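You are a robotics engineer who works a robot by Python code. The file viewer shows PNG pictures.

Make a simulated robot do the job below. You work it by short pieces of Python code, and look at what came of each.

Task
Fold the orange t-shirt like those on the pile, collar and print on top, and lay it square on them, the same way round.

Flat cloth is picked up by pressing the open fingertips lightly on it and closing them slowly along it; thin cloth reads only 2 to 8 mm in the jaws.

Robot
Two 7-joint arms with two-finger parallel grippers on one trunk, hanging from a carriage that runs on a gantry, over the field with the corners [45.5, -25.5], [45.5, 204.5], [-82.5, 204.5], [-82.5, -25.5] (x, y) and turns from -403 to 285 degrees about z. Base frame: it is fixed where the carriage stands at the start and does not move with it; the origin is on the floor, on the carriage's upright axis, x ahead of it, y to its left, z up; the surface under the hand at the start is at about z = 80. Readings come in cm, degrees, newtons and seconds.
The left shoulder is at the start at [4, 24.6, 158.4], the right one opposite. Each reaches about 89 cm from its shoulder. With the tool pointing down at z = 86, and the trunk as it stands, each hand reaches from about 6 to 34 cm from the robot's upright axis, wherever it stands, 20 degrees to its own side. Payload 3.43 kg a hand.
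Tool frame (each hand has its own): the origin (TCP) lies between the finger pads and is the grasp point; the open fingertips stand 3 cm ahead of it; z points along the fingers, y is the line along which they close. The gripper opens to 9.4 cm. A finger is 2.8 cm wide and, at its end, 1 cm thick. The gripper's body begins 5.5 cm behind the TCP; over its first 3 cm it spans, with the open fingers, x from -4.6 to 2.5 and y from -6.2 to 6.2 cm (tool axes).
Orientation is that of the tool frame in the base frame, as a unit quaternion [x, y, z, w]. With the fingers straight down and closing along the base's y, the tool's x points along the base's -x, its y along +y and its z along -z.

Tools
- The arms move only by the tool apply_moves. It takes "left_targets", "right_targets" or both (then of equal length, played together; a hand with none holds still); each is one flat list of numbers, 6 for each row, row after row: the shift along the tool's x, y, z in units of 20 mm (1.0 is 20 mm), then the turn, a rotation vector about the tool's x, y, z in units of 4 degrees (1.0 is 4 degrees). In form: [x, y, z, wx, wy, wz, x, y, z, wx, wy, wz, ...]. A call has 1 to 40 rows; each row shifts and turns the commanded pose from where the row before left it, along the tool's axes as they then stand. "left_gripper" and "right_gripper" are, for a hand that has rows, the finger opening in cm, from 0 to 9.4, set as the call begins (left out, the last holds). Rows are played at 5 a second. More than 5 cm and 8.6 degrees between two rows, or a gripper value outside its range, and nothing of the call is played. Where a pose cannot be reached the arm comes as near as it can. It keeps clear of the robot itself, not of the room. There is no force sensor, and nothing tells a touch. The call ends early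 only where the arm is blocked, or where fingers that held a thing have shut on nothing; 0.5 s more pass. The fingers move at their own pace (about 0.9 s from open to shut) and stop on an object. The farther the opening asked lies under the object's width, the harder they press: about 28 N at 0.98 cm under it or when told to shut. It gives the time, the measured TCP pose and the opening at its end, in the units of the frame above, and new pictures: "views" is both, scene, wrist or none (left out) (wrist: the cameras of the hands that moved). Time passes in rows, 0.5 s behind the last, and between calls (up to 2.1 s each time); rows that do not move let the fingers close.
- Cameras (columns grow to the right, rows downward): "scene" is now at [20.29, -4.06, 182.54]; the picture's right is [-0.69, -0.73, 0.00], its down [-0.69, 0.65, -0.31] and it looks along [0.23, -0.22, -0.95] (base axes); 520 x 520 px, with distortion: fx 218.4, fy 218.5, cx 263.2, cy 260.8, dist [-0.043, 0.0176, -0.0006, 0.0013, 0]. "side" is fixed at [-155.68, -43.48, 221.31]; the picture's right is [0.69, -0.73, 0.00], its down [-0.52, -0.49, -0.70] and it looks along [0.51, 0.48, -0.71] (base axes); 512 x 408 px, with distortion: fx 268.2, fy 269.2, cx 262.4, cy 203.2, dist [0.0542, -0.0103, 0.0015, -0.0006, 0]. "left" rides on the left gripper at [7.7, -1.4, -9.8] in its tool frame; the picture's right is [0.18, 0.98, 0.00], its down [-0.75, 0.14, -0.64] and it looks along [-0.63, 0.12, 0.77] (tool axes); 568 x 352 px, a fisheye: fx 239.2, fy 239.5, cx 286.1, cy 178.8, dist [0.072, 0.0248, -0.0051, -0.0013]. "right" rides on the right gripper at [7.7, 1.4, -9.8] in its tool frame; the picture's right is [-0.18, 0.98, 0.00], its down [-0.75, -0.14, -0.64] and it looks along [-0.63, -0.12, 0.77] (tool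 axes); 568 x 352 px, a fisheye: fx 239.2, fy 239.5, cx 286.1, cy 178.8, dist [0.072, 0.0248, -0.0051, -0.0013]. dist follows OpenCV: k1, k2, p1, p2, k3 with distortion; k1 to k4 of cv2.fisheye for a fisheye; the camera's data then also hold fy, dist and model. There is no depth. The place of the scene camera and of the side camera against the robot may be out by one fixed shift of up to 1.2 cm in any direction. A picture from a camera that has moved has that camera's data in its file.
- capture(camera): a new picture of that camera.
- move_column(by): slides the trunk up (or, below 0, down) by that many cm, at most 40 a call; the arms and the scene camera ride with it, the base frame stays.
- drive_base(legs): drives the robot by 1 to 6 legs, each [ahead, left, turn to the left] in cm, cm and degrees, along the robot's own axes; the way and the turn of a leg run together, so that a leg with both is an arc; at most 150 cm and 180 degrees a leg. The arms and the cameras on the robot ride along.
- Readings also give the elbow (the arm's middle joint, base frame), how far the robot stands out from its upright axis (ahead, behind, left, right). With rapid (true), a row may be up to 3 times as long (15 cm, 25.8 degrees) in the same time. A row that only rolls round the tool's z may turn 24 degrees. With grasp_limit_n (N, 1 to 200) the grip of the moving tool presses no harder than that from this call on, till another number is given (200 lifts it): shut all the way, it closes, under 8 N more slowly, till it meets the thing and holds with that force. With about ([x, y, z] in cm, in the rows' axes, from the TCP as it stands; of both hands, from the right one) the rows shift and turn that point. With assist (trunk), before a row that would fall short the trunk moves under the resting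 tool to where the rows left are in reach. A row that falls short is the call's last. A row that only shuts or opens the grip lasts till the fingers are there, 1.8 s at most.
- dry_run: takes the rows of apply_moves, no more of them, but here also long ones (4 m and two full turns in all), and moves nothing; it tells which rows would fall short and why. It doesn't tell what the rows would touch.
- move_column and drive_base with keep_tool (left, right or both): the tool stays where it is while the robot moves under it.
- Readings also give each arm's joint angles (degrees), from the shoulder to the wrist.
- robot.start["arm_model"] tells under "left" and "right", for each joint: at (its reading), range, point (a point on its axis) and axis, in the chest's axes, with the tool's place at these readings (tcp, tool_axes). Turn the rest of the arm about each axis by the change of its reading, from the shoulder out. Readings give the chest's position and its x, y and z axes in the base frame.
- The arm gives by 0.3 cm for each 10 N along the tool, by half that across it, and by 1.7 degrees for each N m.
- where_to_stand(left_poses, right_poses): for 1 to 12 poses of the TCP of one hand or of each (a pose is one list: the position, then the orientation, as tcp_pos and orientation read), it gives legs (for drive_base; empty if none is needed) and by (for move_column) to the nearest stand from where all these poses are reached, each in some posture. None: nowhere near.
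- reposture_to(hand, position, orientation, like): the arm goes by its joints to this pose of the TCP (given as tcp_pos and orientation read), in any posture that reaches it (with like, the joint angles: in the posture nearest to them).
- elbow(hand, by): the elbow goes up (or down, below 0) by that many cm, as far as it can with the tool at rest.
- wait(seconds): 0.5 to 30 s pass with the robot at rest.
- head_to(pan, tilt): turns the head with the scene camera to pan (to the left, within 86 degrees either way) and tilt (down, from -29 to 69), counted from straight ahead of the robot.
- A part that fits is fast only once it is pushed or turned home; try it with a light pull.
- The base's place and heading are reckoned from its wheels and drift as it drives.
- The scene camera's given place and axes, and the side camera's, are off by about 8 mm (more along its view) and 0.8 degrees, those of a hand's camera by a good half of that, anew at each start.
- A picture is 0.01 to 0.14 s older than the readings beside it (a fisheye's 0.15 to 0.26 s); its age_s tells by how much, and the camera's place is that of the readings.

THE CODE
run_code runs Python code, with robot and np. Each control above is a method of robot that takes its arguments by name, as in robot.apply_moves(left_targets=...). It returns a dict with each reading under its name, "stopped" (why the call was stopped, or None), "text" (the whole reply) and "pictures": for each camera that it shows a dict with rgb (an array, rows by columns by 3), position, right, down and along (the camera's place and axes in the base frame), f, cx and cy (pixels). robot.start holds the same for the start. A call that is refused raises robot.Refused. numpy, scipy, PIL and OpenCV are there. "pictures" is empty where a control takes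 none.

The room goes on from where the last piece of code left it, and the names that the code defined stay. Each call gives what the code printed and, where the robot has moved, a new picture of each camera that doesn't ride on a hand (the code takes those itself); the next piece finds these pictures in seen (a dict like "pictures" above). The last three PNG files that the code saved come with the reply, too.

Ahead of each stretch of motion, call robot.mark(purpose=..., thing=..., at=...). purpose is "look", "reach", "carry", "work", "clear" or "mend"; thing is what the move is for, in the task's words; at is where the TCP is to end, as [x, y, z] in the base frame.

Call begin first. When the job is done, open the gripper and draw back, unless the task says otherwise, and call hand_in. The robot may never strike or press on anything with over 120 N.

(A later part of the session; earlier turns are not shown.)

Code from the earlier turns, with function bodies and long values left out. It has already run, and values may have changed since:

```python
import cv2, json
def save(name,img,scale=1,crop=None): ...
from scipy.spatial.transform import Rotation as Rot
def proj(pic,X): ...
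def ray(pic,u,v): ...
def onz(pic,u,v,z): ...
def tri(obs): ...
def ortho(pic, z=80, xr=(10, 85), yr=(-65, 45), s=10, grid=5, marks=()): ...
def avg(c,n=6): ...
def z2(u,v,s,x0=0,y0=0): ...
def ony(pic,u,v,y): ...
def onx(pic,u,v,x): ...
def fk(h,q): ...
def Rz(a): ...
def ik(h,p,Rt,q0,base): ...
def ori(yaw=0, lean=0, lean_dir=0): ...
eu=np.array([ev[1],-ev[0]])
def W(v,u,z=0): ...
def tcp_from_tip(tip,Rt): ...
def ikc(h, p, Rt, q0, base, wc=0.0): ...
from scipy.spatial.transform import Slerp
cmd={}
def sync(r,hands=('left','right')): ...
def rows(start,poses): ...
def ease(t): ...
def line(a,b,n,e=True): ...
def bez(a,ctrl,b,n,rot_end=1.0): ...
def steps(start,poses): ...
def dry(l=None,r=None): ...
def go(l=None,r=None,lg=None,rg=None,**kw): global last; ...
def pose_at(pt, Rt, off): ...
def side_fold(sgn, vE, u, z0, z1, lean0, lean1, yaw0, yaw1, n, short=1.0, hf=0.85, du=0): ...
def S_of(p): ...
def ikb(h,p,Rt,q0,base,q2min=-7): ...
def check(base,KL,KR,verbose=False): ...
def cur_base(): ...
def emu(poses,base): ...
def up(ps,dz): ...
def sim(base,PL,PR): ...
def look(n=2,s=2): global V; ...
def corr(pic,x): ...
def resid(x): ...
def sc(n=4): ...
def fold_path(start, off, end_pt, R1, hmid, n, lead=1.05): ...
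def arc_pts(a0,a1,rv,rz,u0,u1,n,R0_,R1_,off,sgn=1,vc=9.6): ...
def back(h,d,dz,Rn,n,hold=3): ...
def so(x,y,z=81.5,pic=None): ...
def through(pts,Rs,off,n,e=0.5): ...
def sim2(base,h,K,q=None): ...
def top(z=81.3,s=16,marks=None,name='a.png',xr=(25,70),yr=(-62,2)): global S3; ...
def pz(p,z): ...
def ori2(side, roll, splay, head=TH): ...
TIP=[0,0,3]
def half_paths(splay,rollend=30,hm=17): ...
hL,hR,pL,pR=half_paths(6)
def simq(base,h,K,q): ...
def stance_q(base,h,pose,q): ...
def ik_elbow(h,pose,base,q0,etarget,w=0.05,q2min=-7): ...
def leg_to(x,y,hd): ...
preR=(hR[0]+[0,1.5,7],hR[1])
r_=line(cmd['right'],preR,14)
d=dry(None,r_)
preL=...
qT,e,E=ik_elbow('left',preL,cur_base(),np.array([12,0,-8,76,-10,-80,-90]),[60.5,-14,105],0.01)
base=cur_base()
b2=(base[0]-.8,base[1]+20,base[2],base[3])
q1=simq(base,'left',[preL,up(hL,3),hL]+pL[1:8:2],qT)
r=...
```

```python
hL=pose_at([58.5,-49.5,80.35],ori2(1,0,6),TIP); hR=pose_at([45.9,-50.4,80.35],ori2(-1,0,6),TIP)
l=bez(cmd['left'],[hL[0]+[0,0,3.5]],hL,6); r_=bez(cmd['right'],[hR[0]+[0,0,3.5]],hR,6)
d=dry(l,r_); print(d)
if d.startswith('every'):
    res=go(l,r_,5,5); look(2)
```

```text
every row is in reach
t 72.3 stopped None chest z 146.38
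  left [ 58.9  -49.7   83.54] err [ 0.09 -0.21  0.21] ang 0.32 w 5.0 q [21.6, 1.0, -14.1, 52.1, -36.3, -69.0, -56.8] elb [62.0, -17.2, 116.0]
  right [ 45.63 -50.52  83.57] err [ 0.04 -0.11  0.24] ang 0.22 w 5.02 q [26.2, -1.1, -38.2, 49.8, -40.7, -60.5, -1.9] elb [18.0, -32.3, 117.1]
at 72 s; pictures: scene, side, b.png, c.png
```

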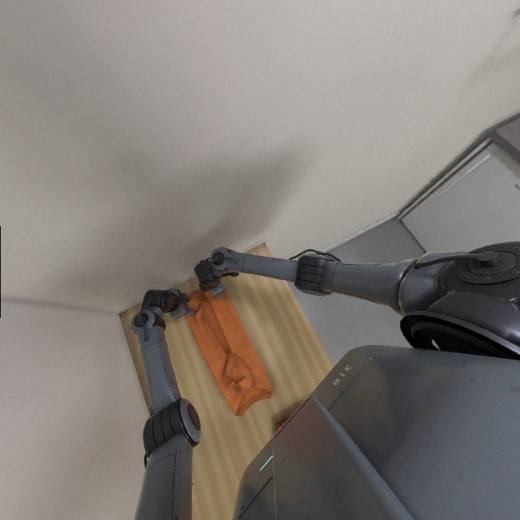

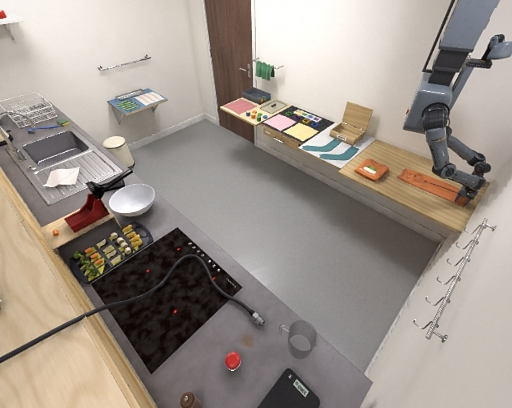

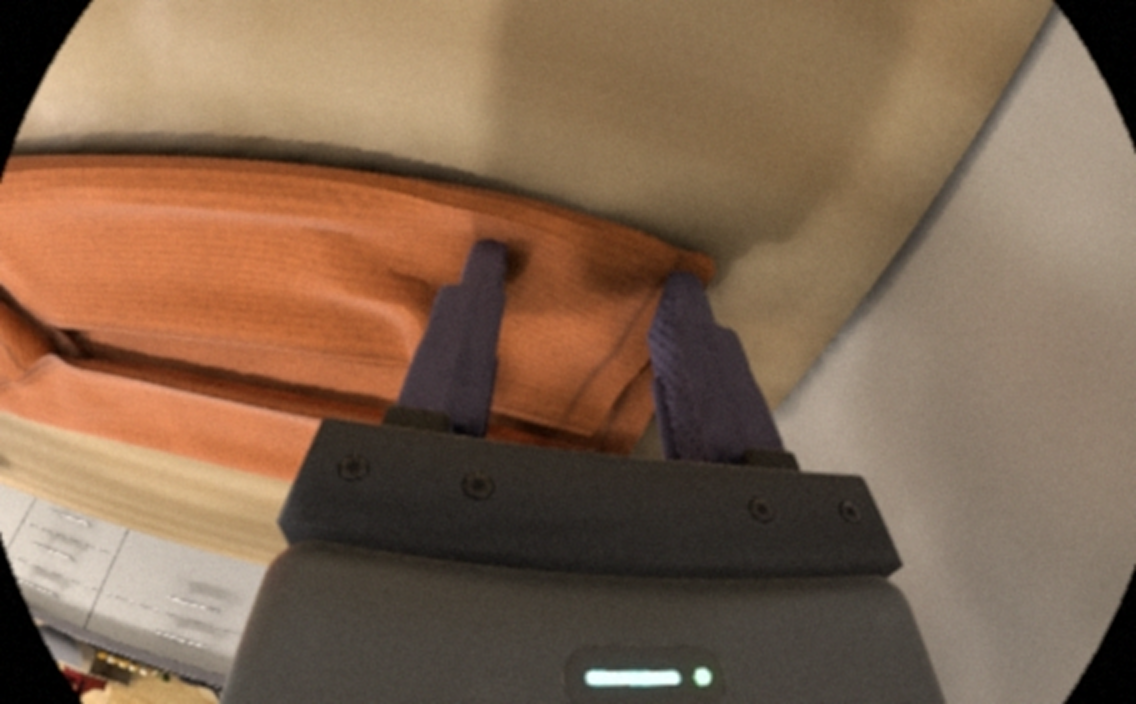

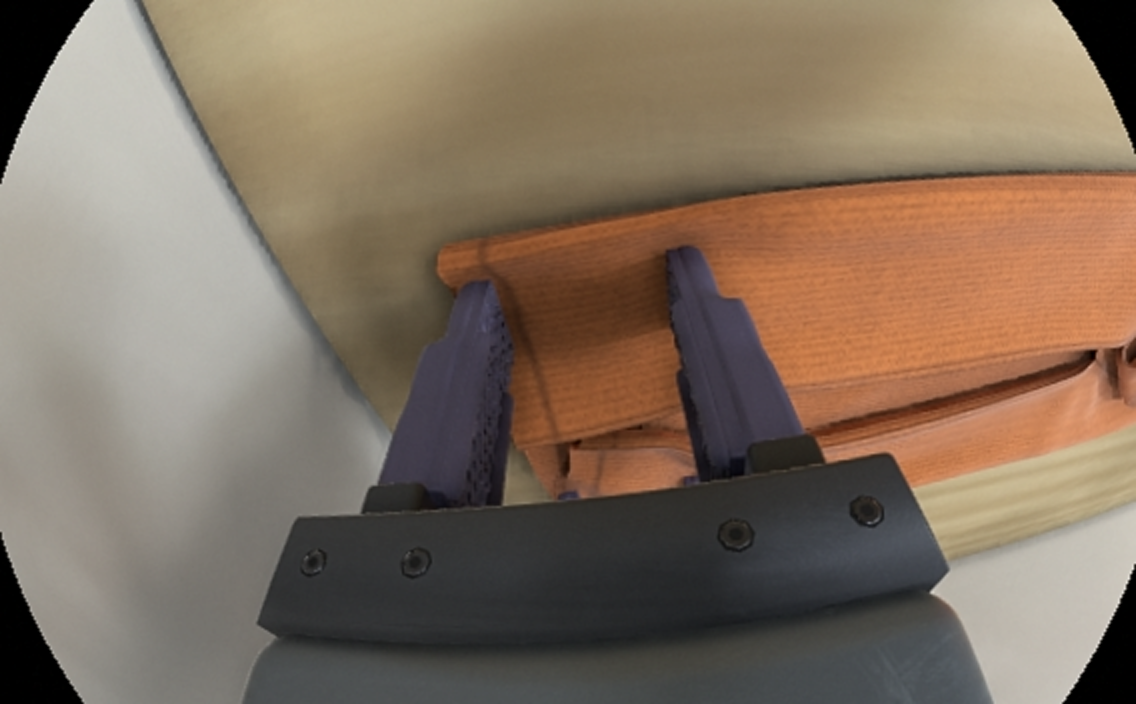

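```python
kL=(hL[0]+np.r_[-2*eu,0],hL[1]); kR=(hR[0]+np.r_[-2*eu,0],hR[1])
res=go(line(cmd['left'],kL,4,False)+[kL],line(cmd['right'],kR,4,False)+[kR],0,0,grasp_limit_n=25)
look(2); top()
```

```text
t 74.3 stopped None chest z 146.36
  left [ 58.84 -47.77  83.53] err [ 0.11 -0.28  0.2 ] ang 0.24 w 0.61 q [17.6, 2.0, -13.5, 57.8, -38.4, -70.6, -55.2] elb [61.9, -15.0, 115.0]
  right [ 45.6  -48.59  83.58] err [ 0.1  -0.18  0.25] ang 0.27 w 0.65 q [23.2, 0.0, -39.2, 55.0, -41.0, -62.0, 0.1] elb [16.9, -31.0, 116.2]
at 76 s; pictures: scene, side, b.png, c.png, a.png
```

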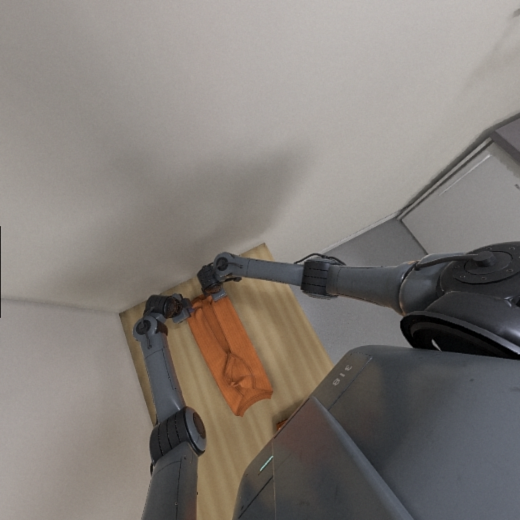

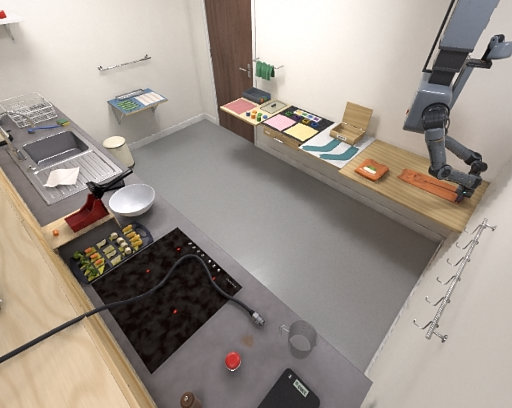

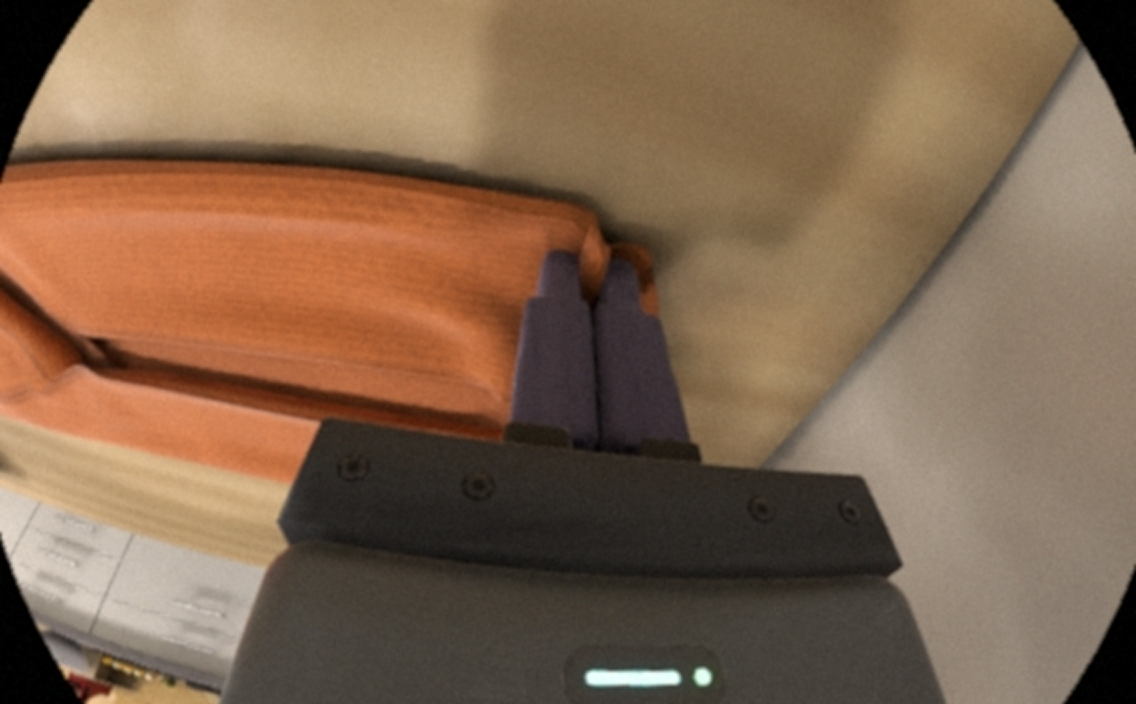

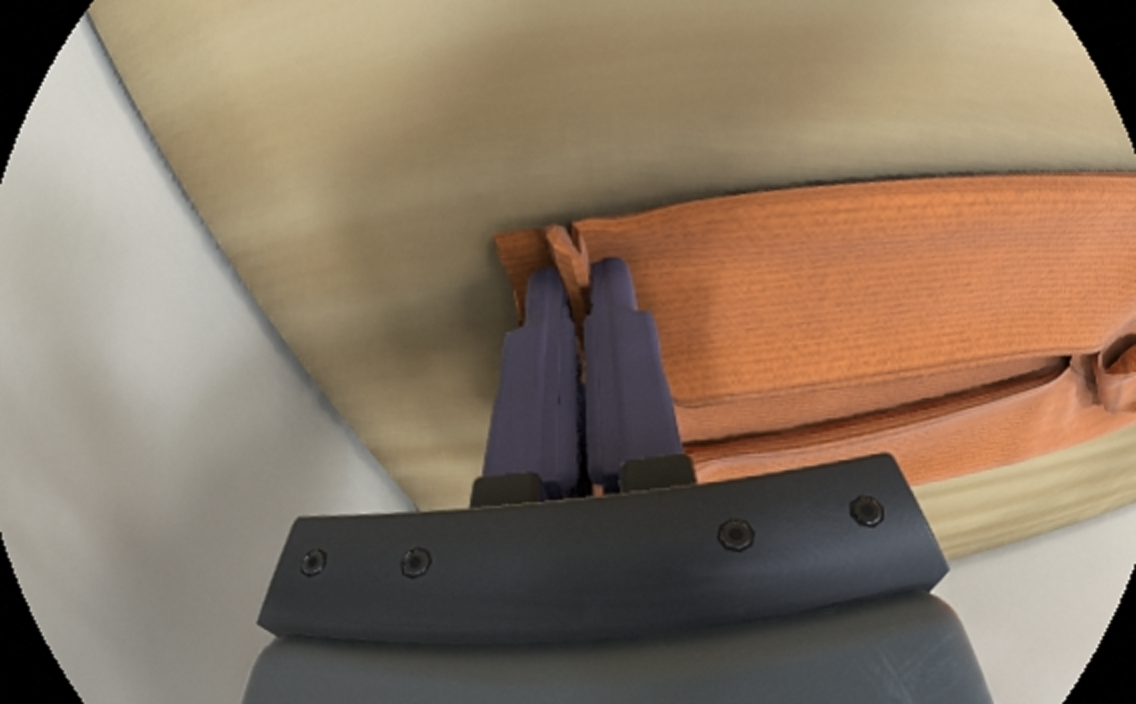

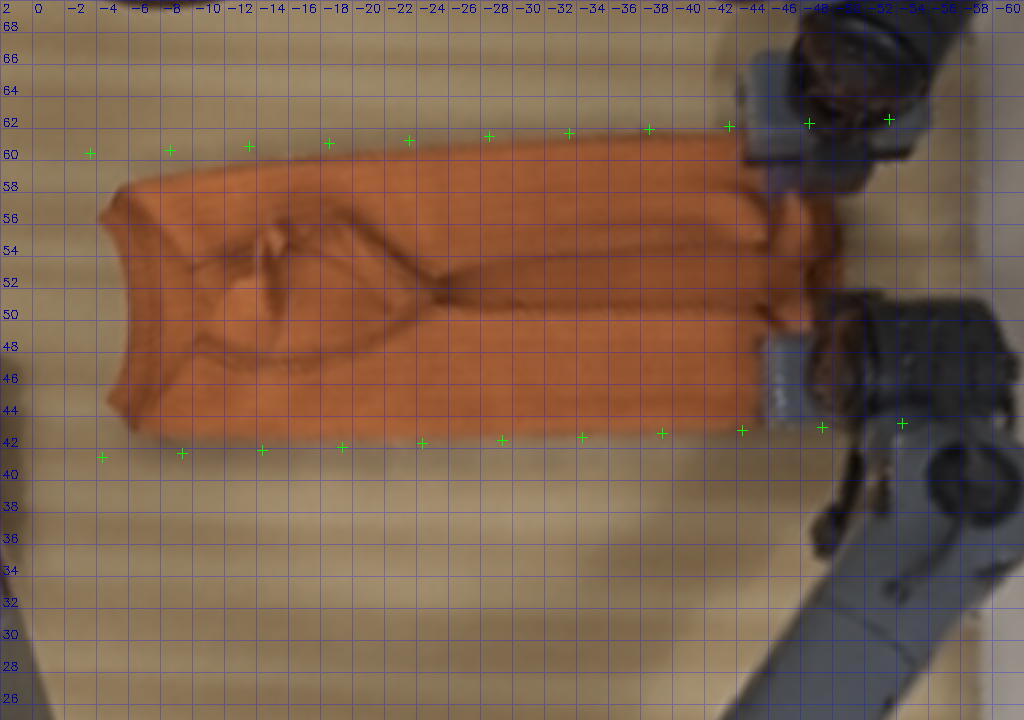

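```python
def tip(h): return cmd[h][0]+cmd[h][1]@TIP
vL,uL=S_of(tip('left')); vR,uR=S_of(tip('right')); print(vL,uL,vR,uR)
def arc_u(v,ua,za,ub,zb,Ra,Rb,n,uc=23.7,zc=80.5):
    a0,a1=np.arctan2(za-zc,ua-uc),np.arctan2(zb-zc,ub-uc); r0,r1=np.hypot(za-zc,ua-uc),np.hypot(zb-zc,ub-uc)
    sl=Slerp([0,1],Rot.from_matrix([Ra,Rb])); out=[]
    for i in range(n):
        t=(i+1)/n; t=.5*t+.5*ease(t); a=a0+(a1-a0)*t; rr=r0+(r1-r0)*t
        out.append(pose_at(W(v,uc+rr*np.cos(a),zc+rr*np.sin(a)),sl(t).as_matrix(),TIP))
    return out
l1=arc_u(vL,uL,80.35,33.3,97,cmd['left'][1],ori2(1,15,6),10); r1=arc_u(vR,uR,80.35,33.5,97,cmd['right'][1],ori2(-1,15,6),10)
l3=arc_u(vL,13.3,97,3.9,83.4,l1[-1][1],ori2(1,30,6),10); r3=arc_u(vR,13.5,97,4.0,83.4,r1[-1][1],ori2(-1,30,6),10)
sh=np.r_[-20*eu,0]; c=cur_base(); b2=(c[0]+sh[0],c[1]+sh[1],c[2],c[3])
d=dry(l1+emu(l3,b2),r1+emu(r3,b2)); print(d)
if d.startswith('every'):
    robot.mark(purpose="work",thing="orange t-shirt: fold the hem up to the collar",at=list(l3[-1][0]))
    res=go(l1,r1)
    if not res['stopped'] and res['left_gripper_width']>.3 and res['right_gripper_width']>.3:
        e=Rz(c[2]).T@sh
        r=robot.drive_base(legs=[[float(e[0]),float(e[1]),0]]); last=r; sync(r); print(r['stopped'],r['robot x, y, heading'],S_of(tip('left')),S_of(tip('right')),tip('left'),tip('right'))
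    look(2); top()
```

```text
5.6380351225677945 43.77624995515351 -6.988600625034102 44.14782726525457
every row is in reach
t 81.6 stopped None chest z 146.44
  left [ 58.34 -36.31  99.88] err [ 0.08 -0.06 -0.  ] ang 0.07 w 0.59 q [-18.5, -9.4, -2.6, 120.0, -10.0, -88.7, -96.7] elb [50.1, 3.2, 113.79]
  right [ 44.99 -37.    99.9 ] err [-0.03  0.    0.02] ang 0.11 w 0.63 q [3.8, 4.8, -42.8, 106.4, -51.2, -94.2, 17.7] elb [11.2, -21.2, 112.7]
None [32.0, 14.46, -73.1] (np.float64(5.7243866382089585), np.float64(13.389557989754481)) (np.float64(-6.98512517559578), np.float64(13.526333506744429)) [ 57.23 -17.14  96.95] [ 44.54 -17.81  96.97]
at 84 s; pictures: scene, side, b.png, c.png, a.png
```

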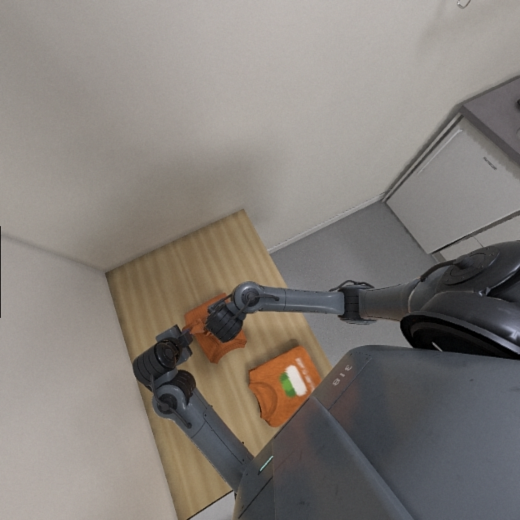

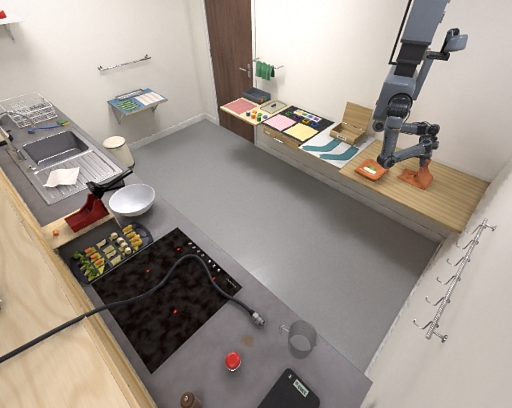

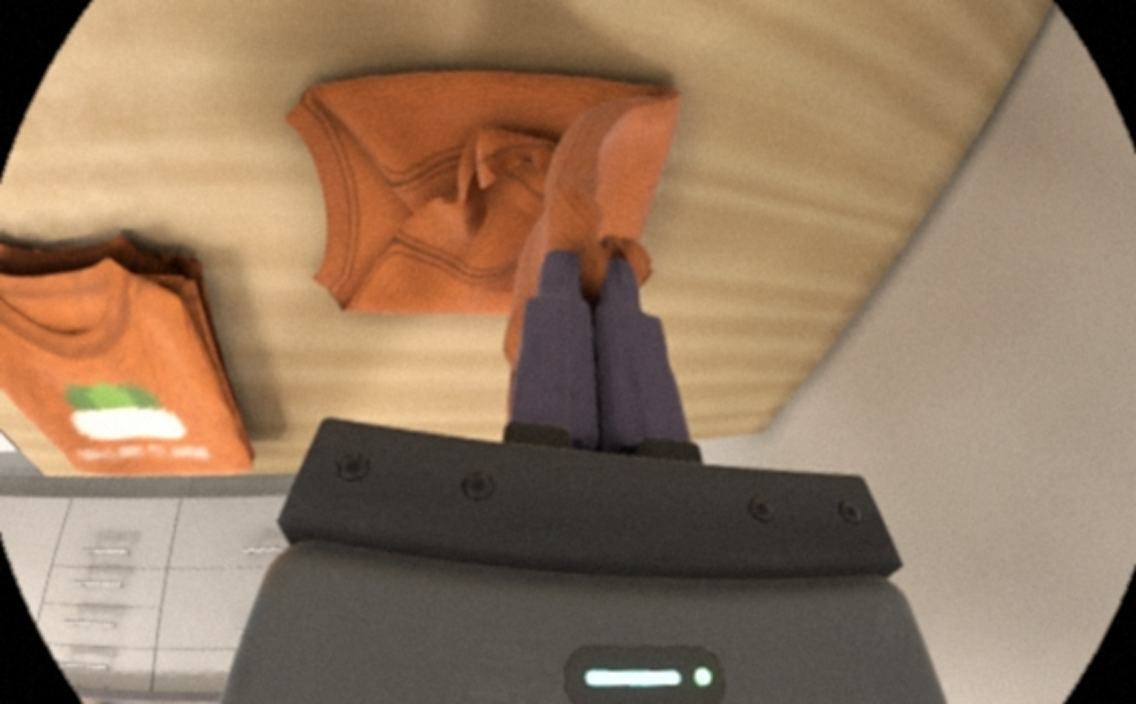

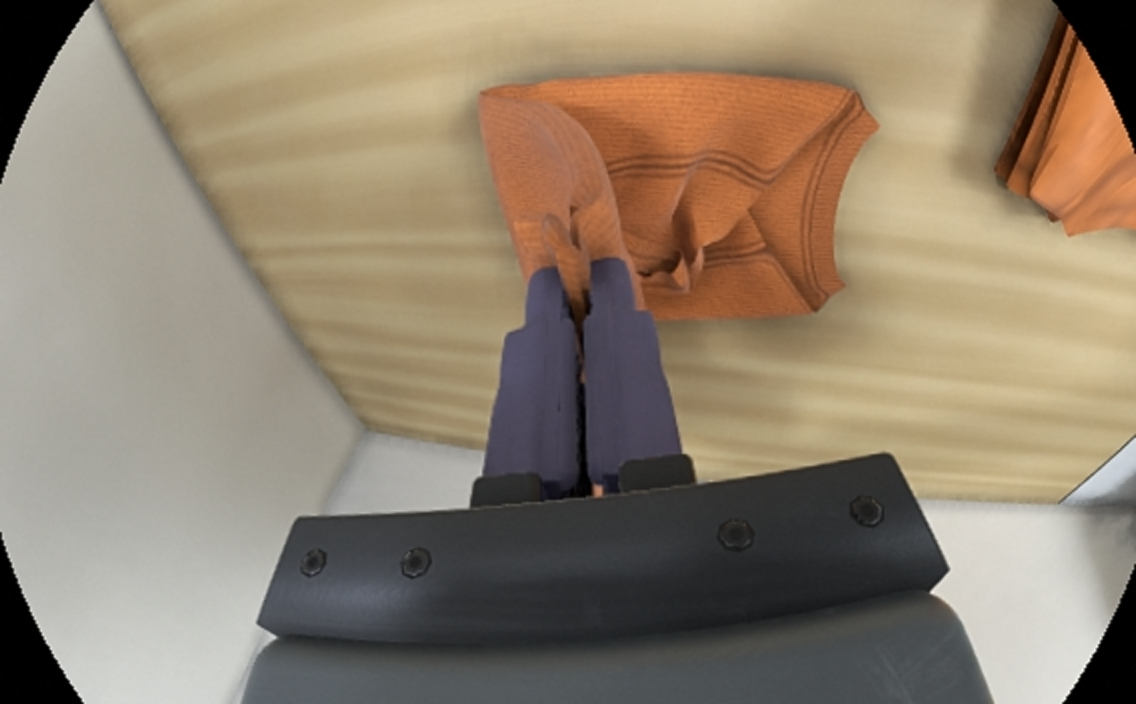

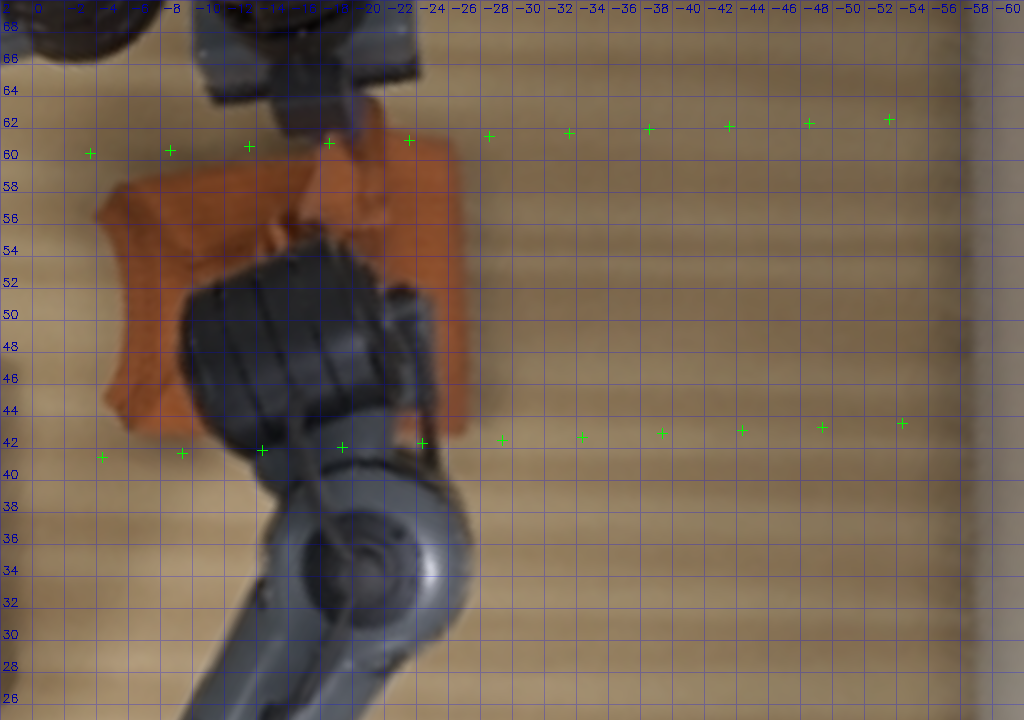

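```python
look(5); PV=dict(V); PV['scene']=sc(8); PV['side']=avg('side',4)
l3=arc_u(5.7,13.4,97,3.9,83.4,cmd['left'][1],ori2(1,30,6),10); r3=arc_u(-6.95,13.5,97,4.0,83.4,cmd['right'][1],ori2(-1,30,6),10)
d=dry(l3,r3); print(d)
if d.startswith('every'):
    res=go(l3,r3); look(2); top(z=82,yr=(-40,26),xr=(20,68))
```

```text
every row is in reach
t 87.4 stopped None chest z 146.42
  left [57.06 -6.24 86.02] err [ 0.   -0.09  0.04] ang 0.19 w 0.59 q [-37.9, -7.0, 5.2, 107.4, -19.9, -41.8, -98.0] elb [48.0, 33.8, 117.9]
  right [43.77 -6.81 86.  ] err [-0.03  0.    0.02] ang 0.32 w 0.63 q [36.2, 5.7, -113.1, 88.2, -24.3, -81.0, 59.4] elb [14.7, -15.1, 118.3]
at 87 s; pictures: scene, side, b.png, c.png, a.png
```

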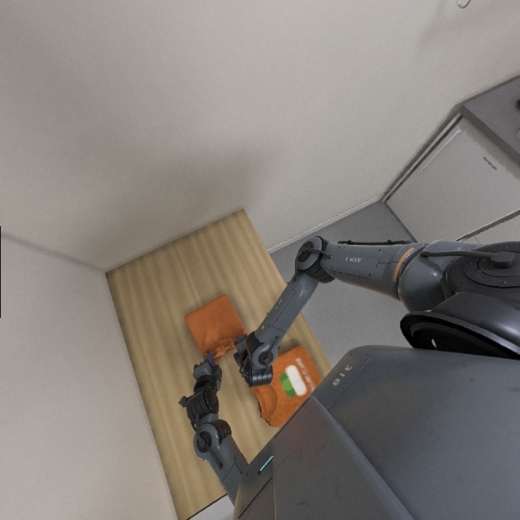

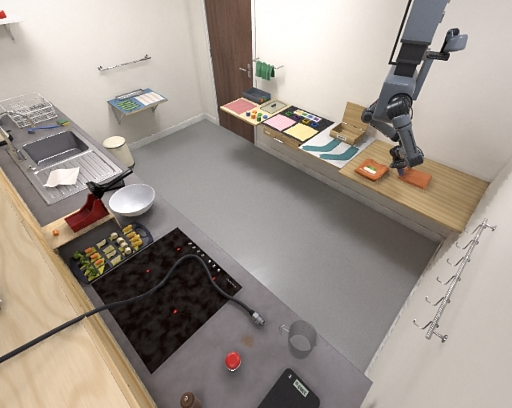

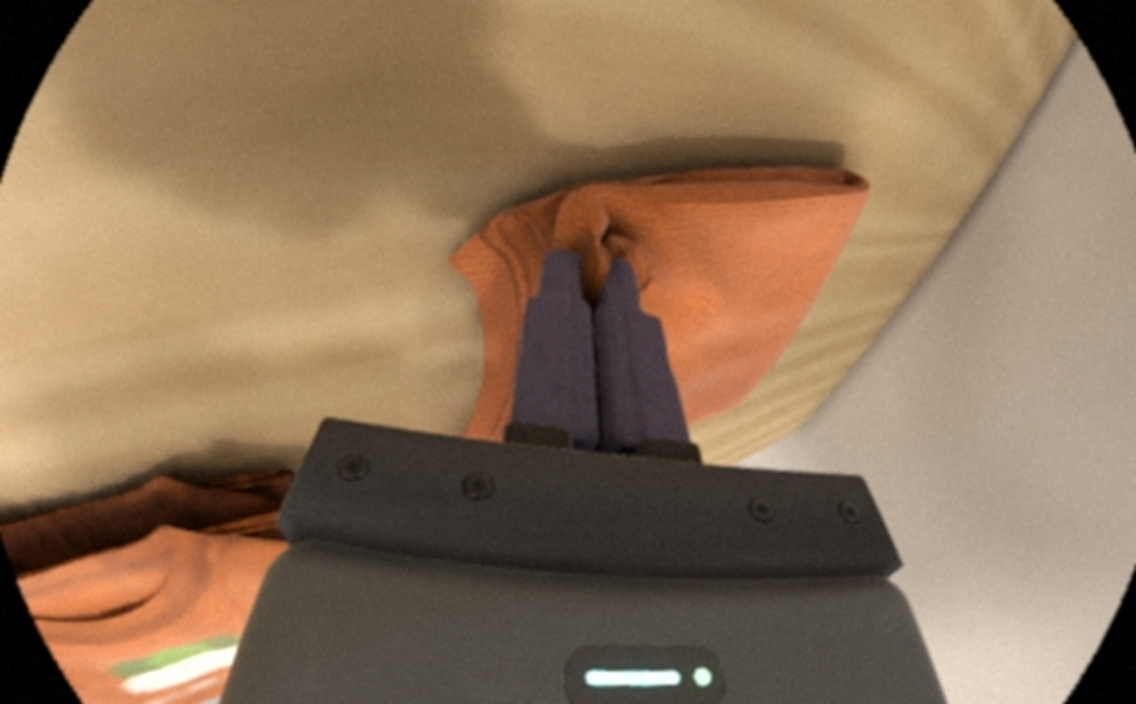

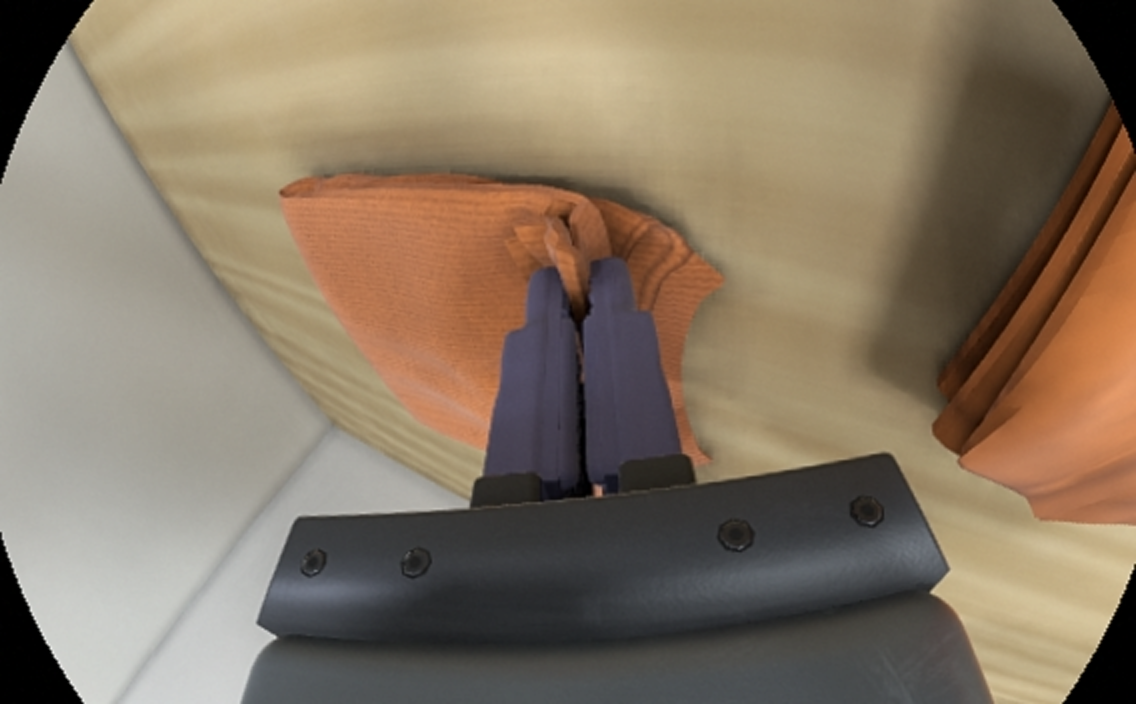

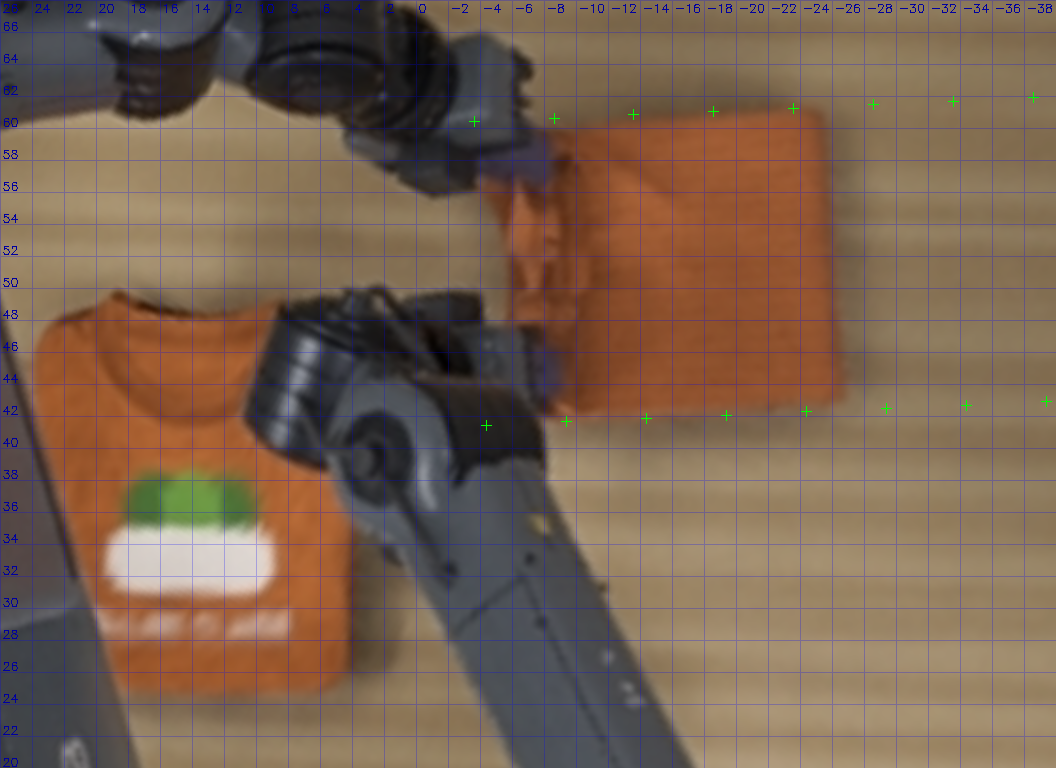

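```python
offO={'left':[0,2.5,3],'right':[0,-2.5,3]}   # pad tip of the finger on the fold's side
for h in cmd: print(cmd[h][0]+cmd[h][1]@offO[h])
oL=pose_at(W(5.7,7.0,83.6),ori2(1,5,6),offO['left']); oR=pose_at(W(-6.95,7.1,83.6),ori2(-1,5,6),offO['right'])
l=[cmd['left']]*2+line(cmd['left'],oL,4); r_=[cmd['right']]*2+line(cmd['right'],oR,4)
d=dry(l,r_); print(d,steps(cmd['left'],l))
if d.startswith('every'):
    robot.mark(purpose="clear",thing="orange t-shirt (hem)",at=list(oL[0]))
    res=go(l,r_,5,5); look(2); top(z=82,yr=(-40,26),xr=(20,68))
```

```text
[56.9  -9.82 84.65]
[ 44.26 -10.45  84.65]
every row is in reach (np.float64(0.56), np.float64(7.42))
t 90.1 stopped None chest z 146.44
  left [57.15 -8.04 86.4 ] err [ 0.01 -0.05  0.05] ang 0.21 w 4.96 q [-25.1, -4.5, -1.9, 104.8, -9.7, -76.4, -95.5] elb [51.0, 27.7, 114.5]
  right [43.84 -8.64 86.34] err [-0.03  0.01 -0.01] ang 0.2 w 4.98 q [22.9, 11.8, -77.7, 86.8, -52.6, -65.1, 53.1] elb [9.9, -11.0, 115.6]
at 90 s; pictures: scene, side, b.png, c.png, a.png
```

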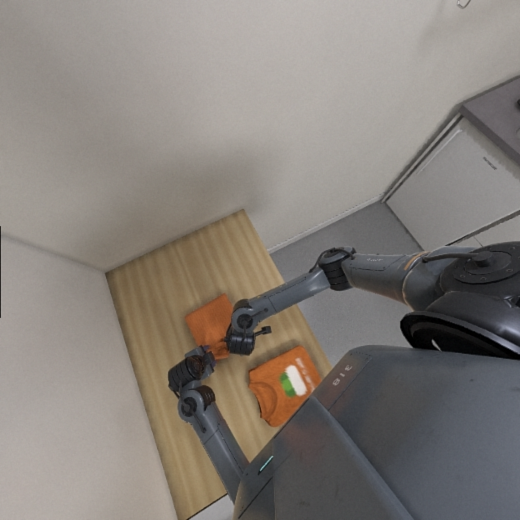

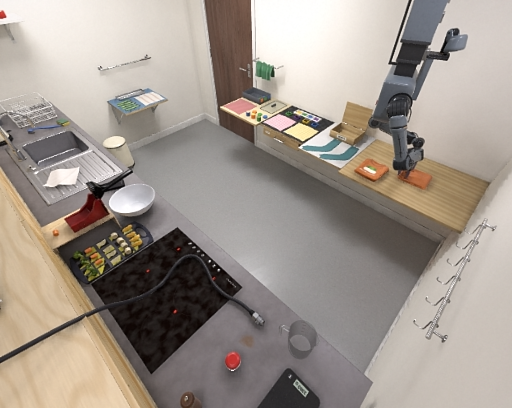

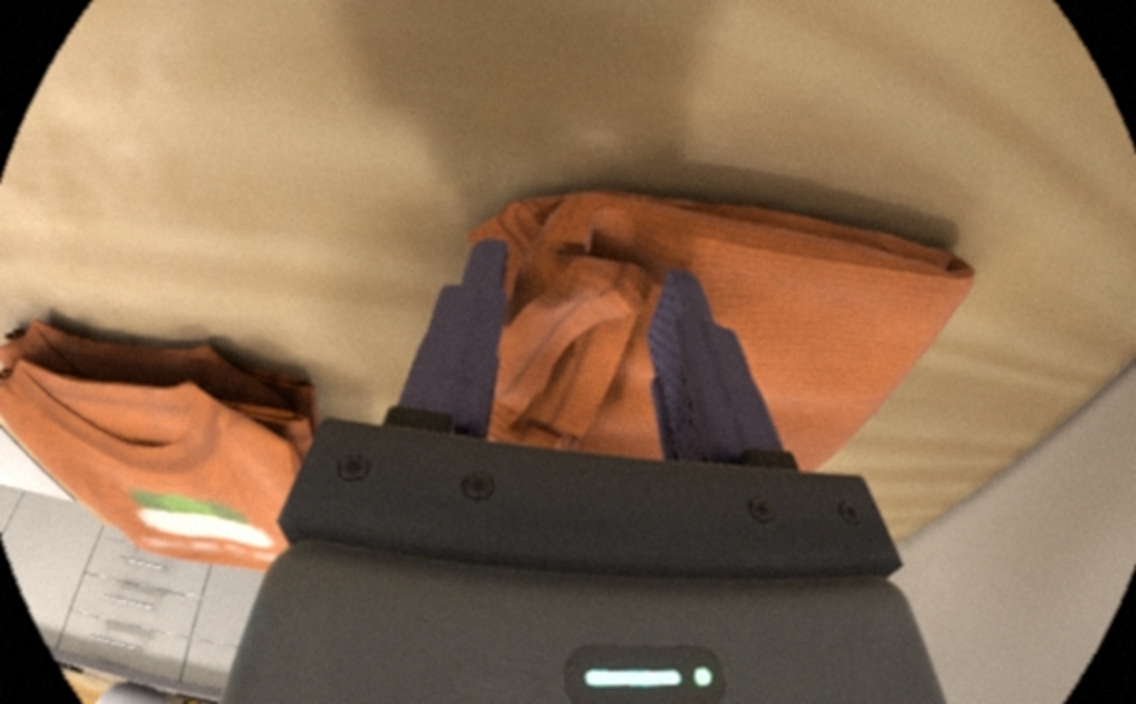

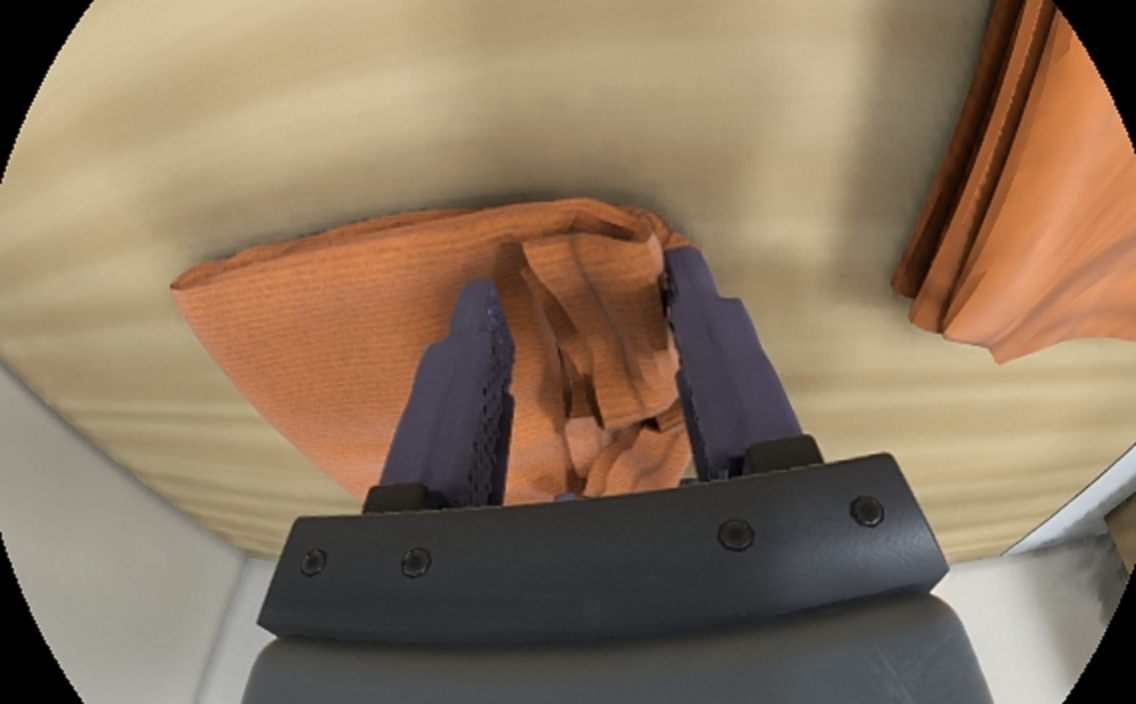

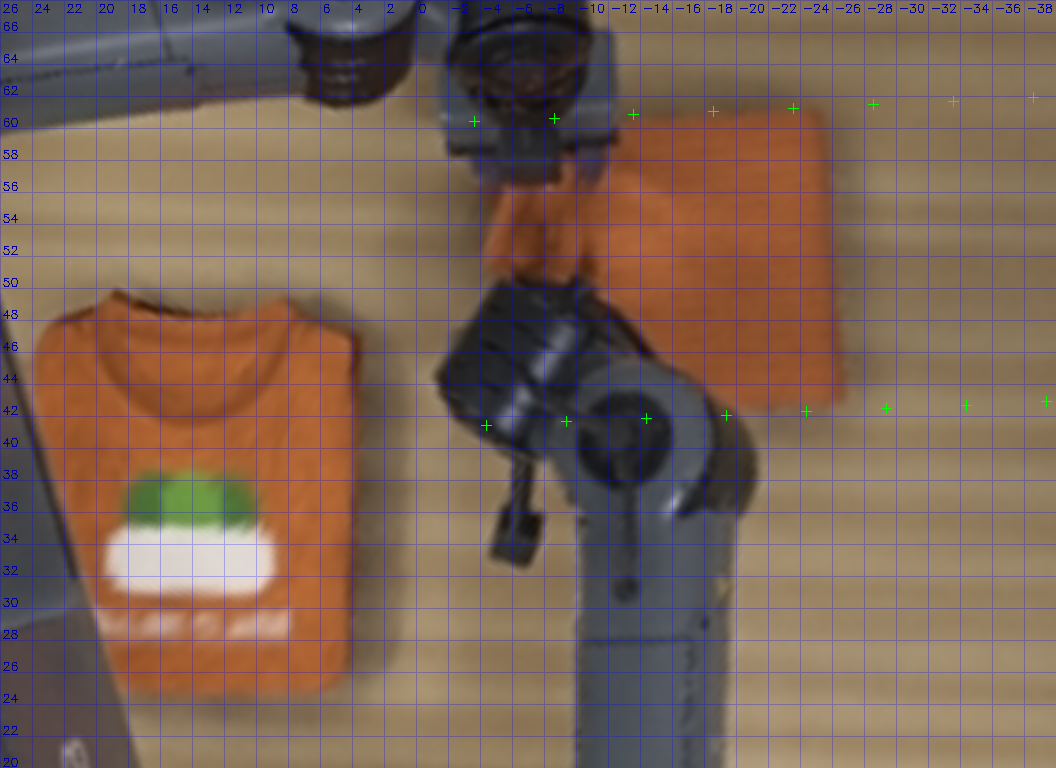

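```python
TN=4.3
nL0=pose_at([57.9,-24.4,86],ori2(1,-12,6,TN),TIP); nR0=pose_at([45.3,-25.3,86],ori2(-1,-12,6,TN),TIP)
l=bez(cmd['left'],[cmd['left'][0]+[0,0,7],nL0[0]+[0,5,3]],nL0,10); r_=bez(cmd['right'],[cmd['right'][0]+[0,0,7],nR0[0]+[0,5,3]],nR0,10)
d=dry(l,r_); print(d,steps(cmd['left'],l)); print(np.array([p+3*Q[:,2] for p,Q in l]))
sim(cur_base(),l[1::2],r_[1::2])
if d.startswith('every'):
    robot.mark(purpose="reach",thing="folded orange t-shirt (cross fold)",at=[57.9,-24.8,84.5])
    res=go(l,r_,5.5,5.5); look(4); top(z=82,yr=(-40,26),xr=(20,68))
```

```text
every row is in reach (np.float64(2.79), np.float64(2.12))
[[ 56.84  -8.35  84.62]
 [ 56.9   -8.9   86.01]
 [ 57.01 -10.11  87.22]
 [ 57.17 -12.02  88.06]
 [ 57.37 -14.46  88.41]
 [ 57.57 -17.12  88.3 ]
 [ 57.73 -19.68  87.85]
 [ 57.84 -21.83  87.21]
 [ 57.89 -23.41  86.54]
 [ 57.9  -24.4   86.  ]]
   left err 0.0 min [-23.  -7.  -6.  71.  -9. -98. -95.] max [ 12.  -5.  -3. 108.  -5. -84. -90.] elbow [ 51.   6. 113.] [ 56.  27. 114.]
   right err 0.0 min [ 21.   2. -70.  50. -81. -66.  40.] max [ 40.  11. -57.  89. -66. -41.  64.] elbow [ 10. -18. 115.] [ 18. -11. 121.]
t 92.6 stopped None chest z 146.42
  left [ 58.23 -25.07  88.9 ] err [-0.03 -0.07 -0.02] ang 0.3 w 5.46 q [12.4, -6.7, -5.5, 70.7, -6.0, -96.4, -88.6] elb [55.8, 6.4, 114.3]
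  right [ 44.97 -25.89  88.91] err [-0.06  0.05 -0.01] ang 0.3 w 5.46 q [42.5, 3.2, -63.8, 51.1, -73.9, -34.8, 43.7] elb [17.5, -19.4, 122.3]
at 93 s; pictures: scene, side, b.png, c.png, a.png
```

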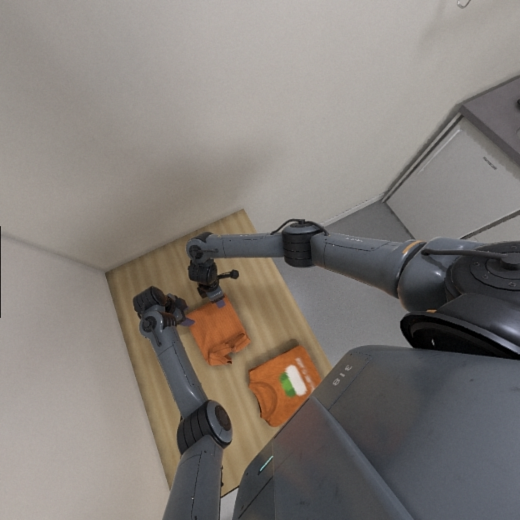

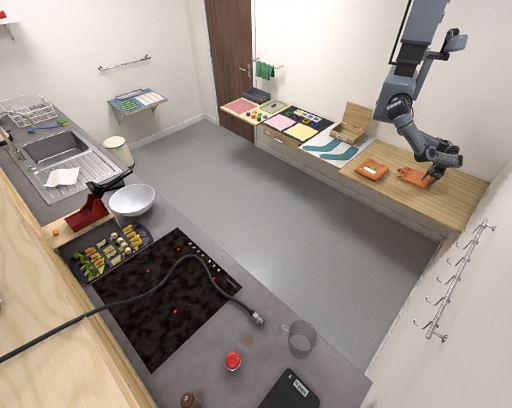

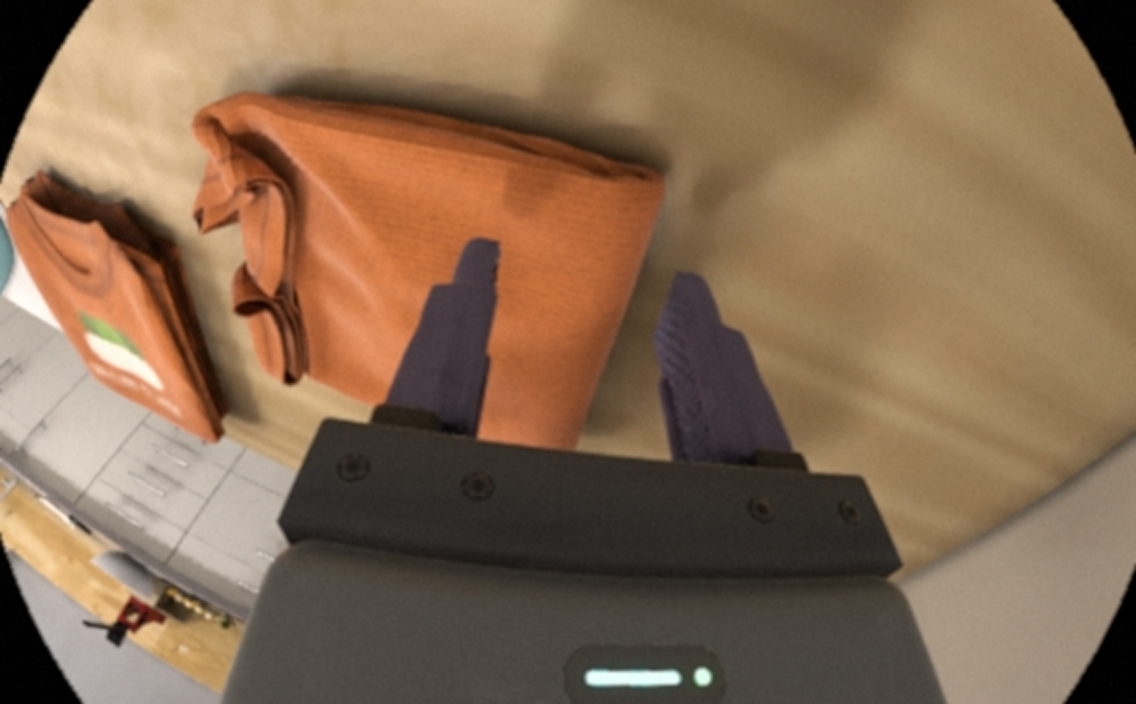

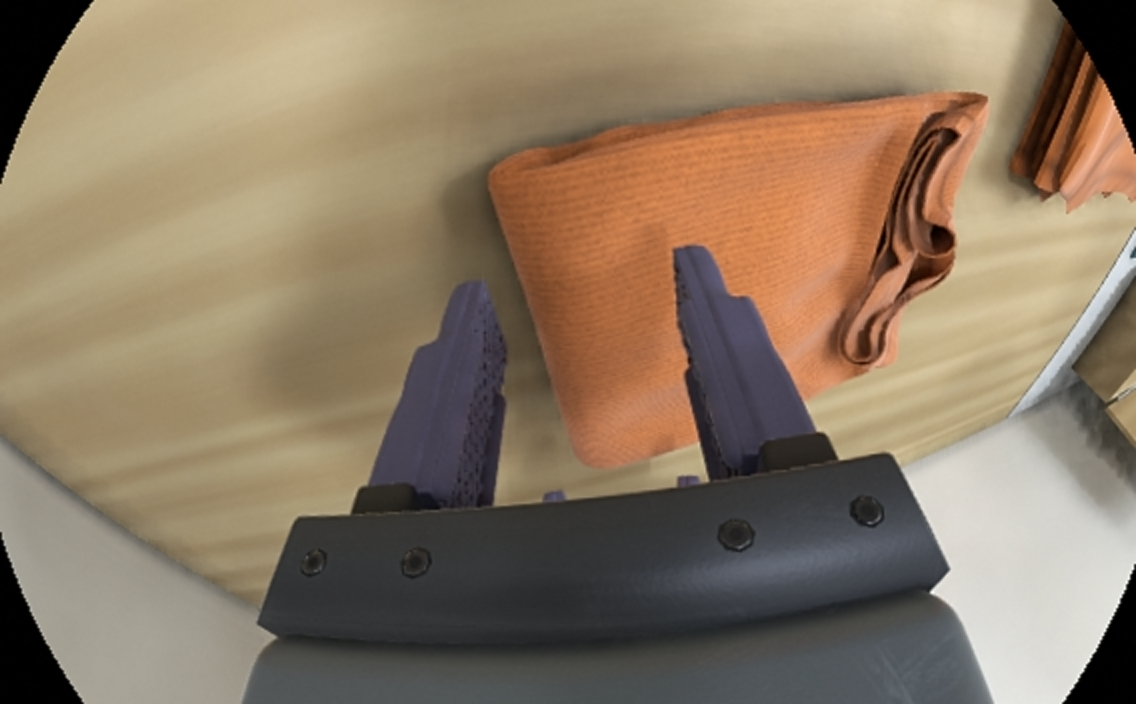

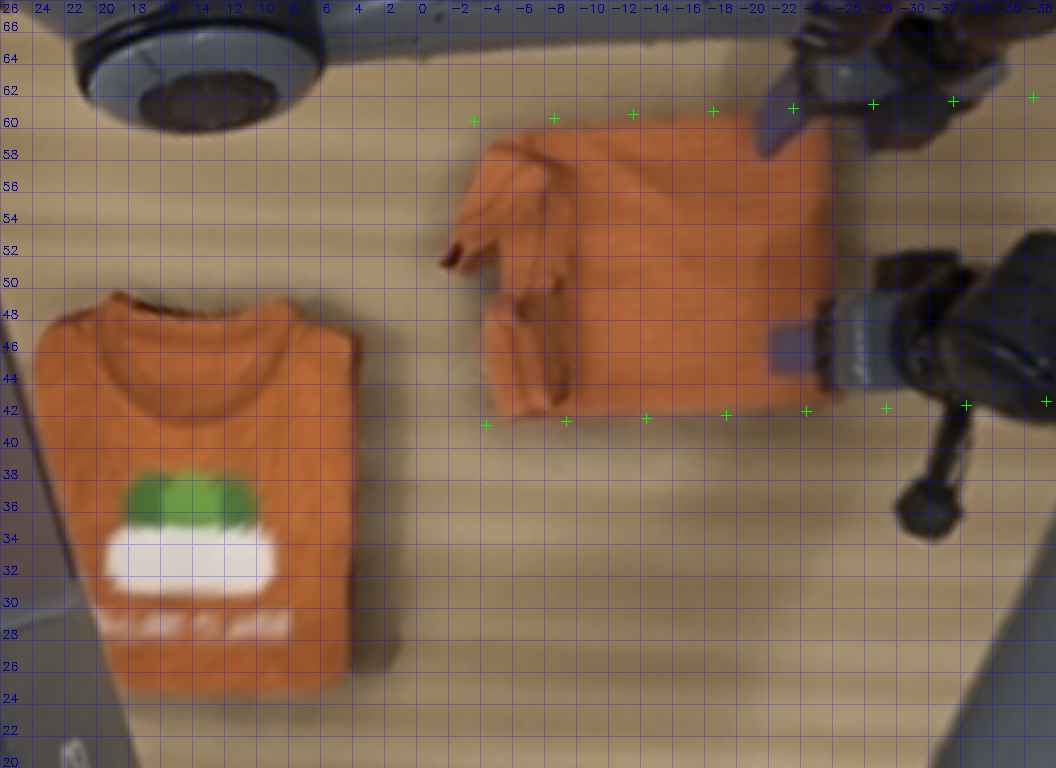

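```python
Lc,Rc=V['left'],V['right']
print('near nose corner',tri([(Rc,*z2(489,180,2)),so(43.0,-26.7,82)]))
print('far nose corner',tri([(Lc,*z2(664,181,2)),so(61.0,-25.3,82)]),tri([(Lc,*z2(660,182,2)),(Rc,*z2(592,466,2))]))
# side profiles: project on the vertical plane of each side edge
def sideview(pic,xf,yr=(-32,0),zr=(78,90),s=36):
    ys=np.arange(yr[1],yr[0],-1/s); zs=np.arange(zr[1],zr[0],-1/s); Y,Z=np.meshgrid(ys,zs)
    uv=proj(pic,np.stack([xf(Y),Y,Z],-1)).astype(np.float32); im=cv2.remap(pic['rgb'],uv[...,0],uv[...,1],cv2.INTER_CUBIC)
    for z in range(zr[0],zr[1]): r=int((zr[1]-z)*s); cv2.line(im,(0,r),(40,r),(0,0,255),1); cv2.line(im,(im.shape[1]-200,r),(im.shape[1],r),(0,0,255),1); cv2.putText(im,str(z),(2,r-2),0,.4,(0,0,255),1)
    for y in range(yr[0],yr[1],2): c=int((yr[1]-y)*s); cv2.line(im,(c,im.shape[0]-50),(c,im.shape[0]),(0,0,255),1); cv2.putText(im,str(y),(c+2,im.shape[0]-5),0,.4,(0,0,255),1)
    return im
save('a.png',np.vstack([sideview(Rc,lambda Y:42.9+0*Y),sideview(Lc,lambda Y:60.6+0*Y)]))
save('b.png',np.hstack([ortho(PV[c],z=84.3,xr=(20,54),yr=(-2,28),s=22,grid=2) for c in ('scene','left')]))
save('c.png',np.hstack([ortho(V[c],z=82,xr=(38,66),yr=(-32,-2),s=22,grid=2) for c in ('left','right')]))
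```

```text
near nose corner (array([ 43.09, -26.91,  81.35]), [0.06, 0.06])
far nose corner (array([ 60.83, -25.65,  82.33]), [0.42, 0.42]) (array([ 60.78, -25.48,  82.79]), [0.44, 0.44])
at 93 s; pictures: a.png, b.png, c.png
```

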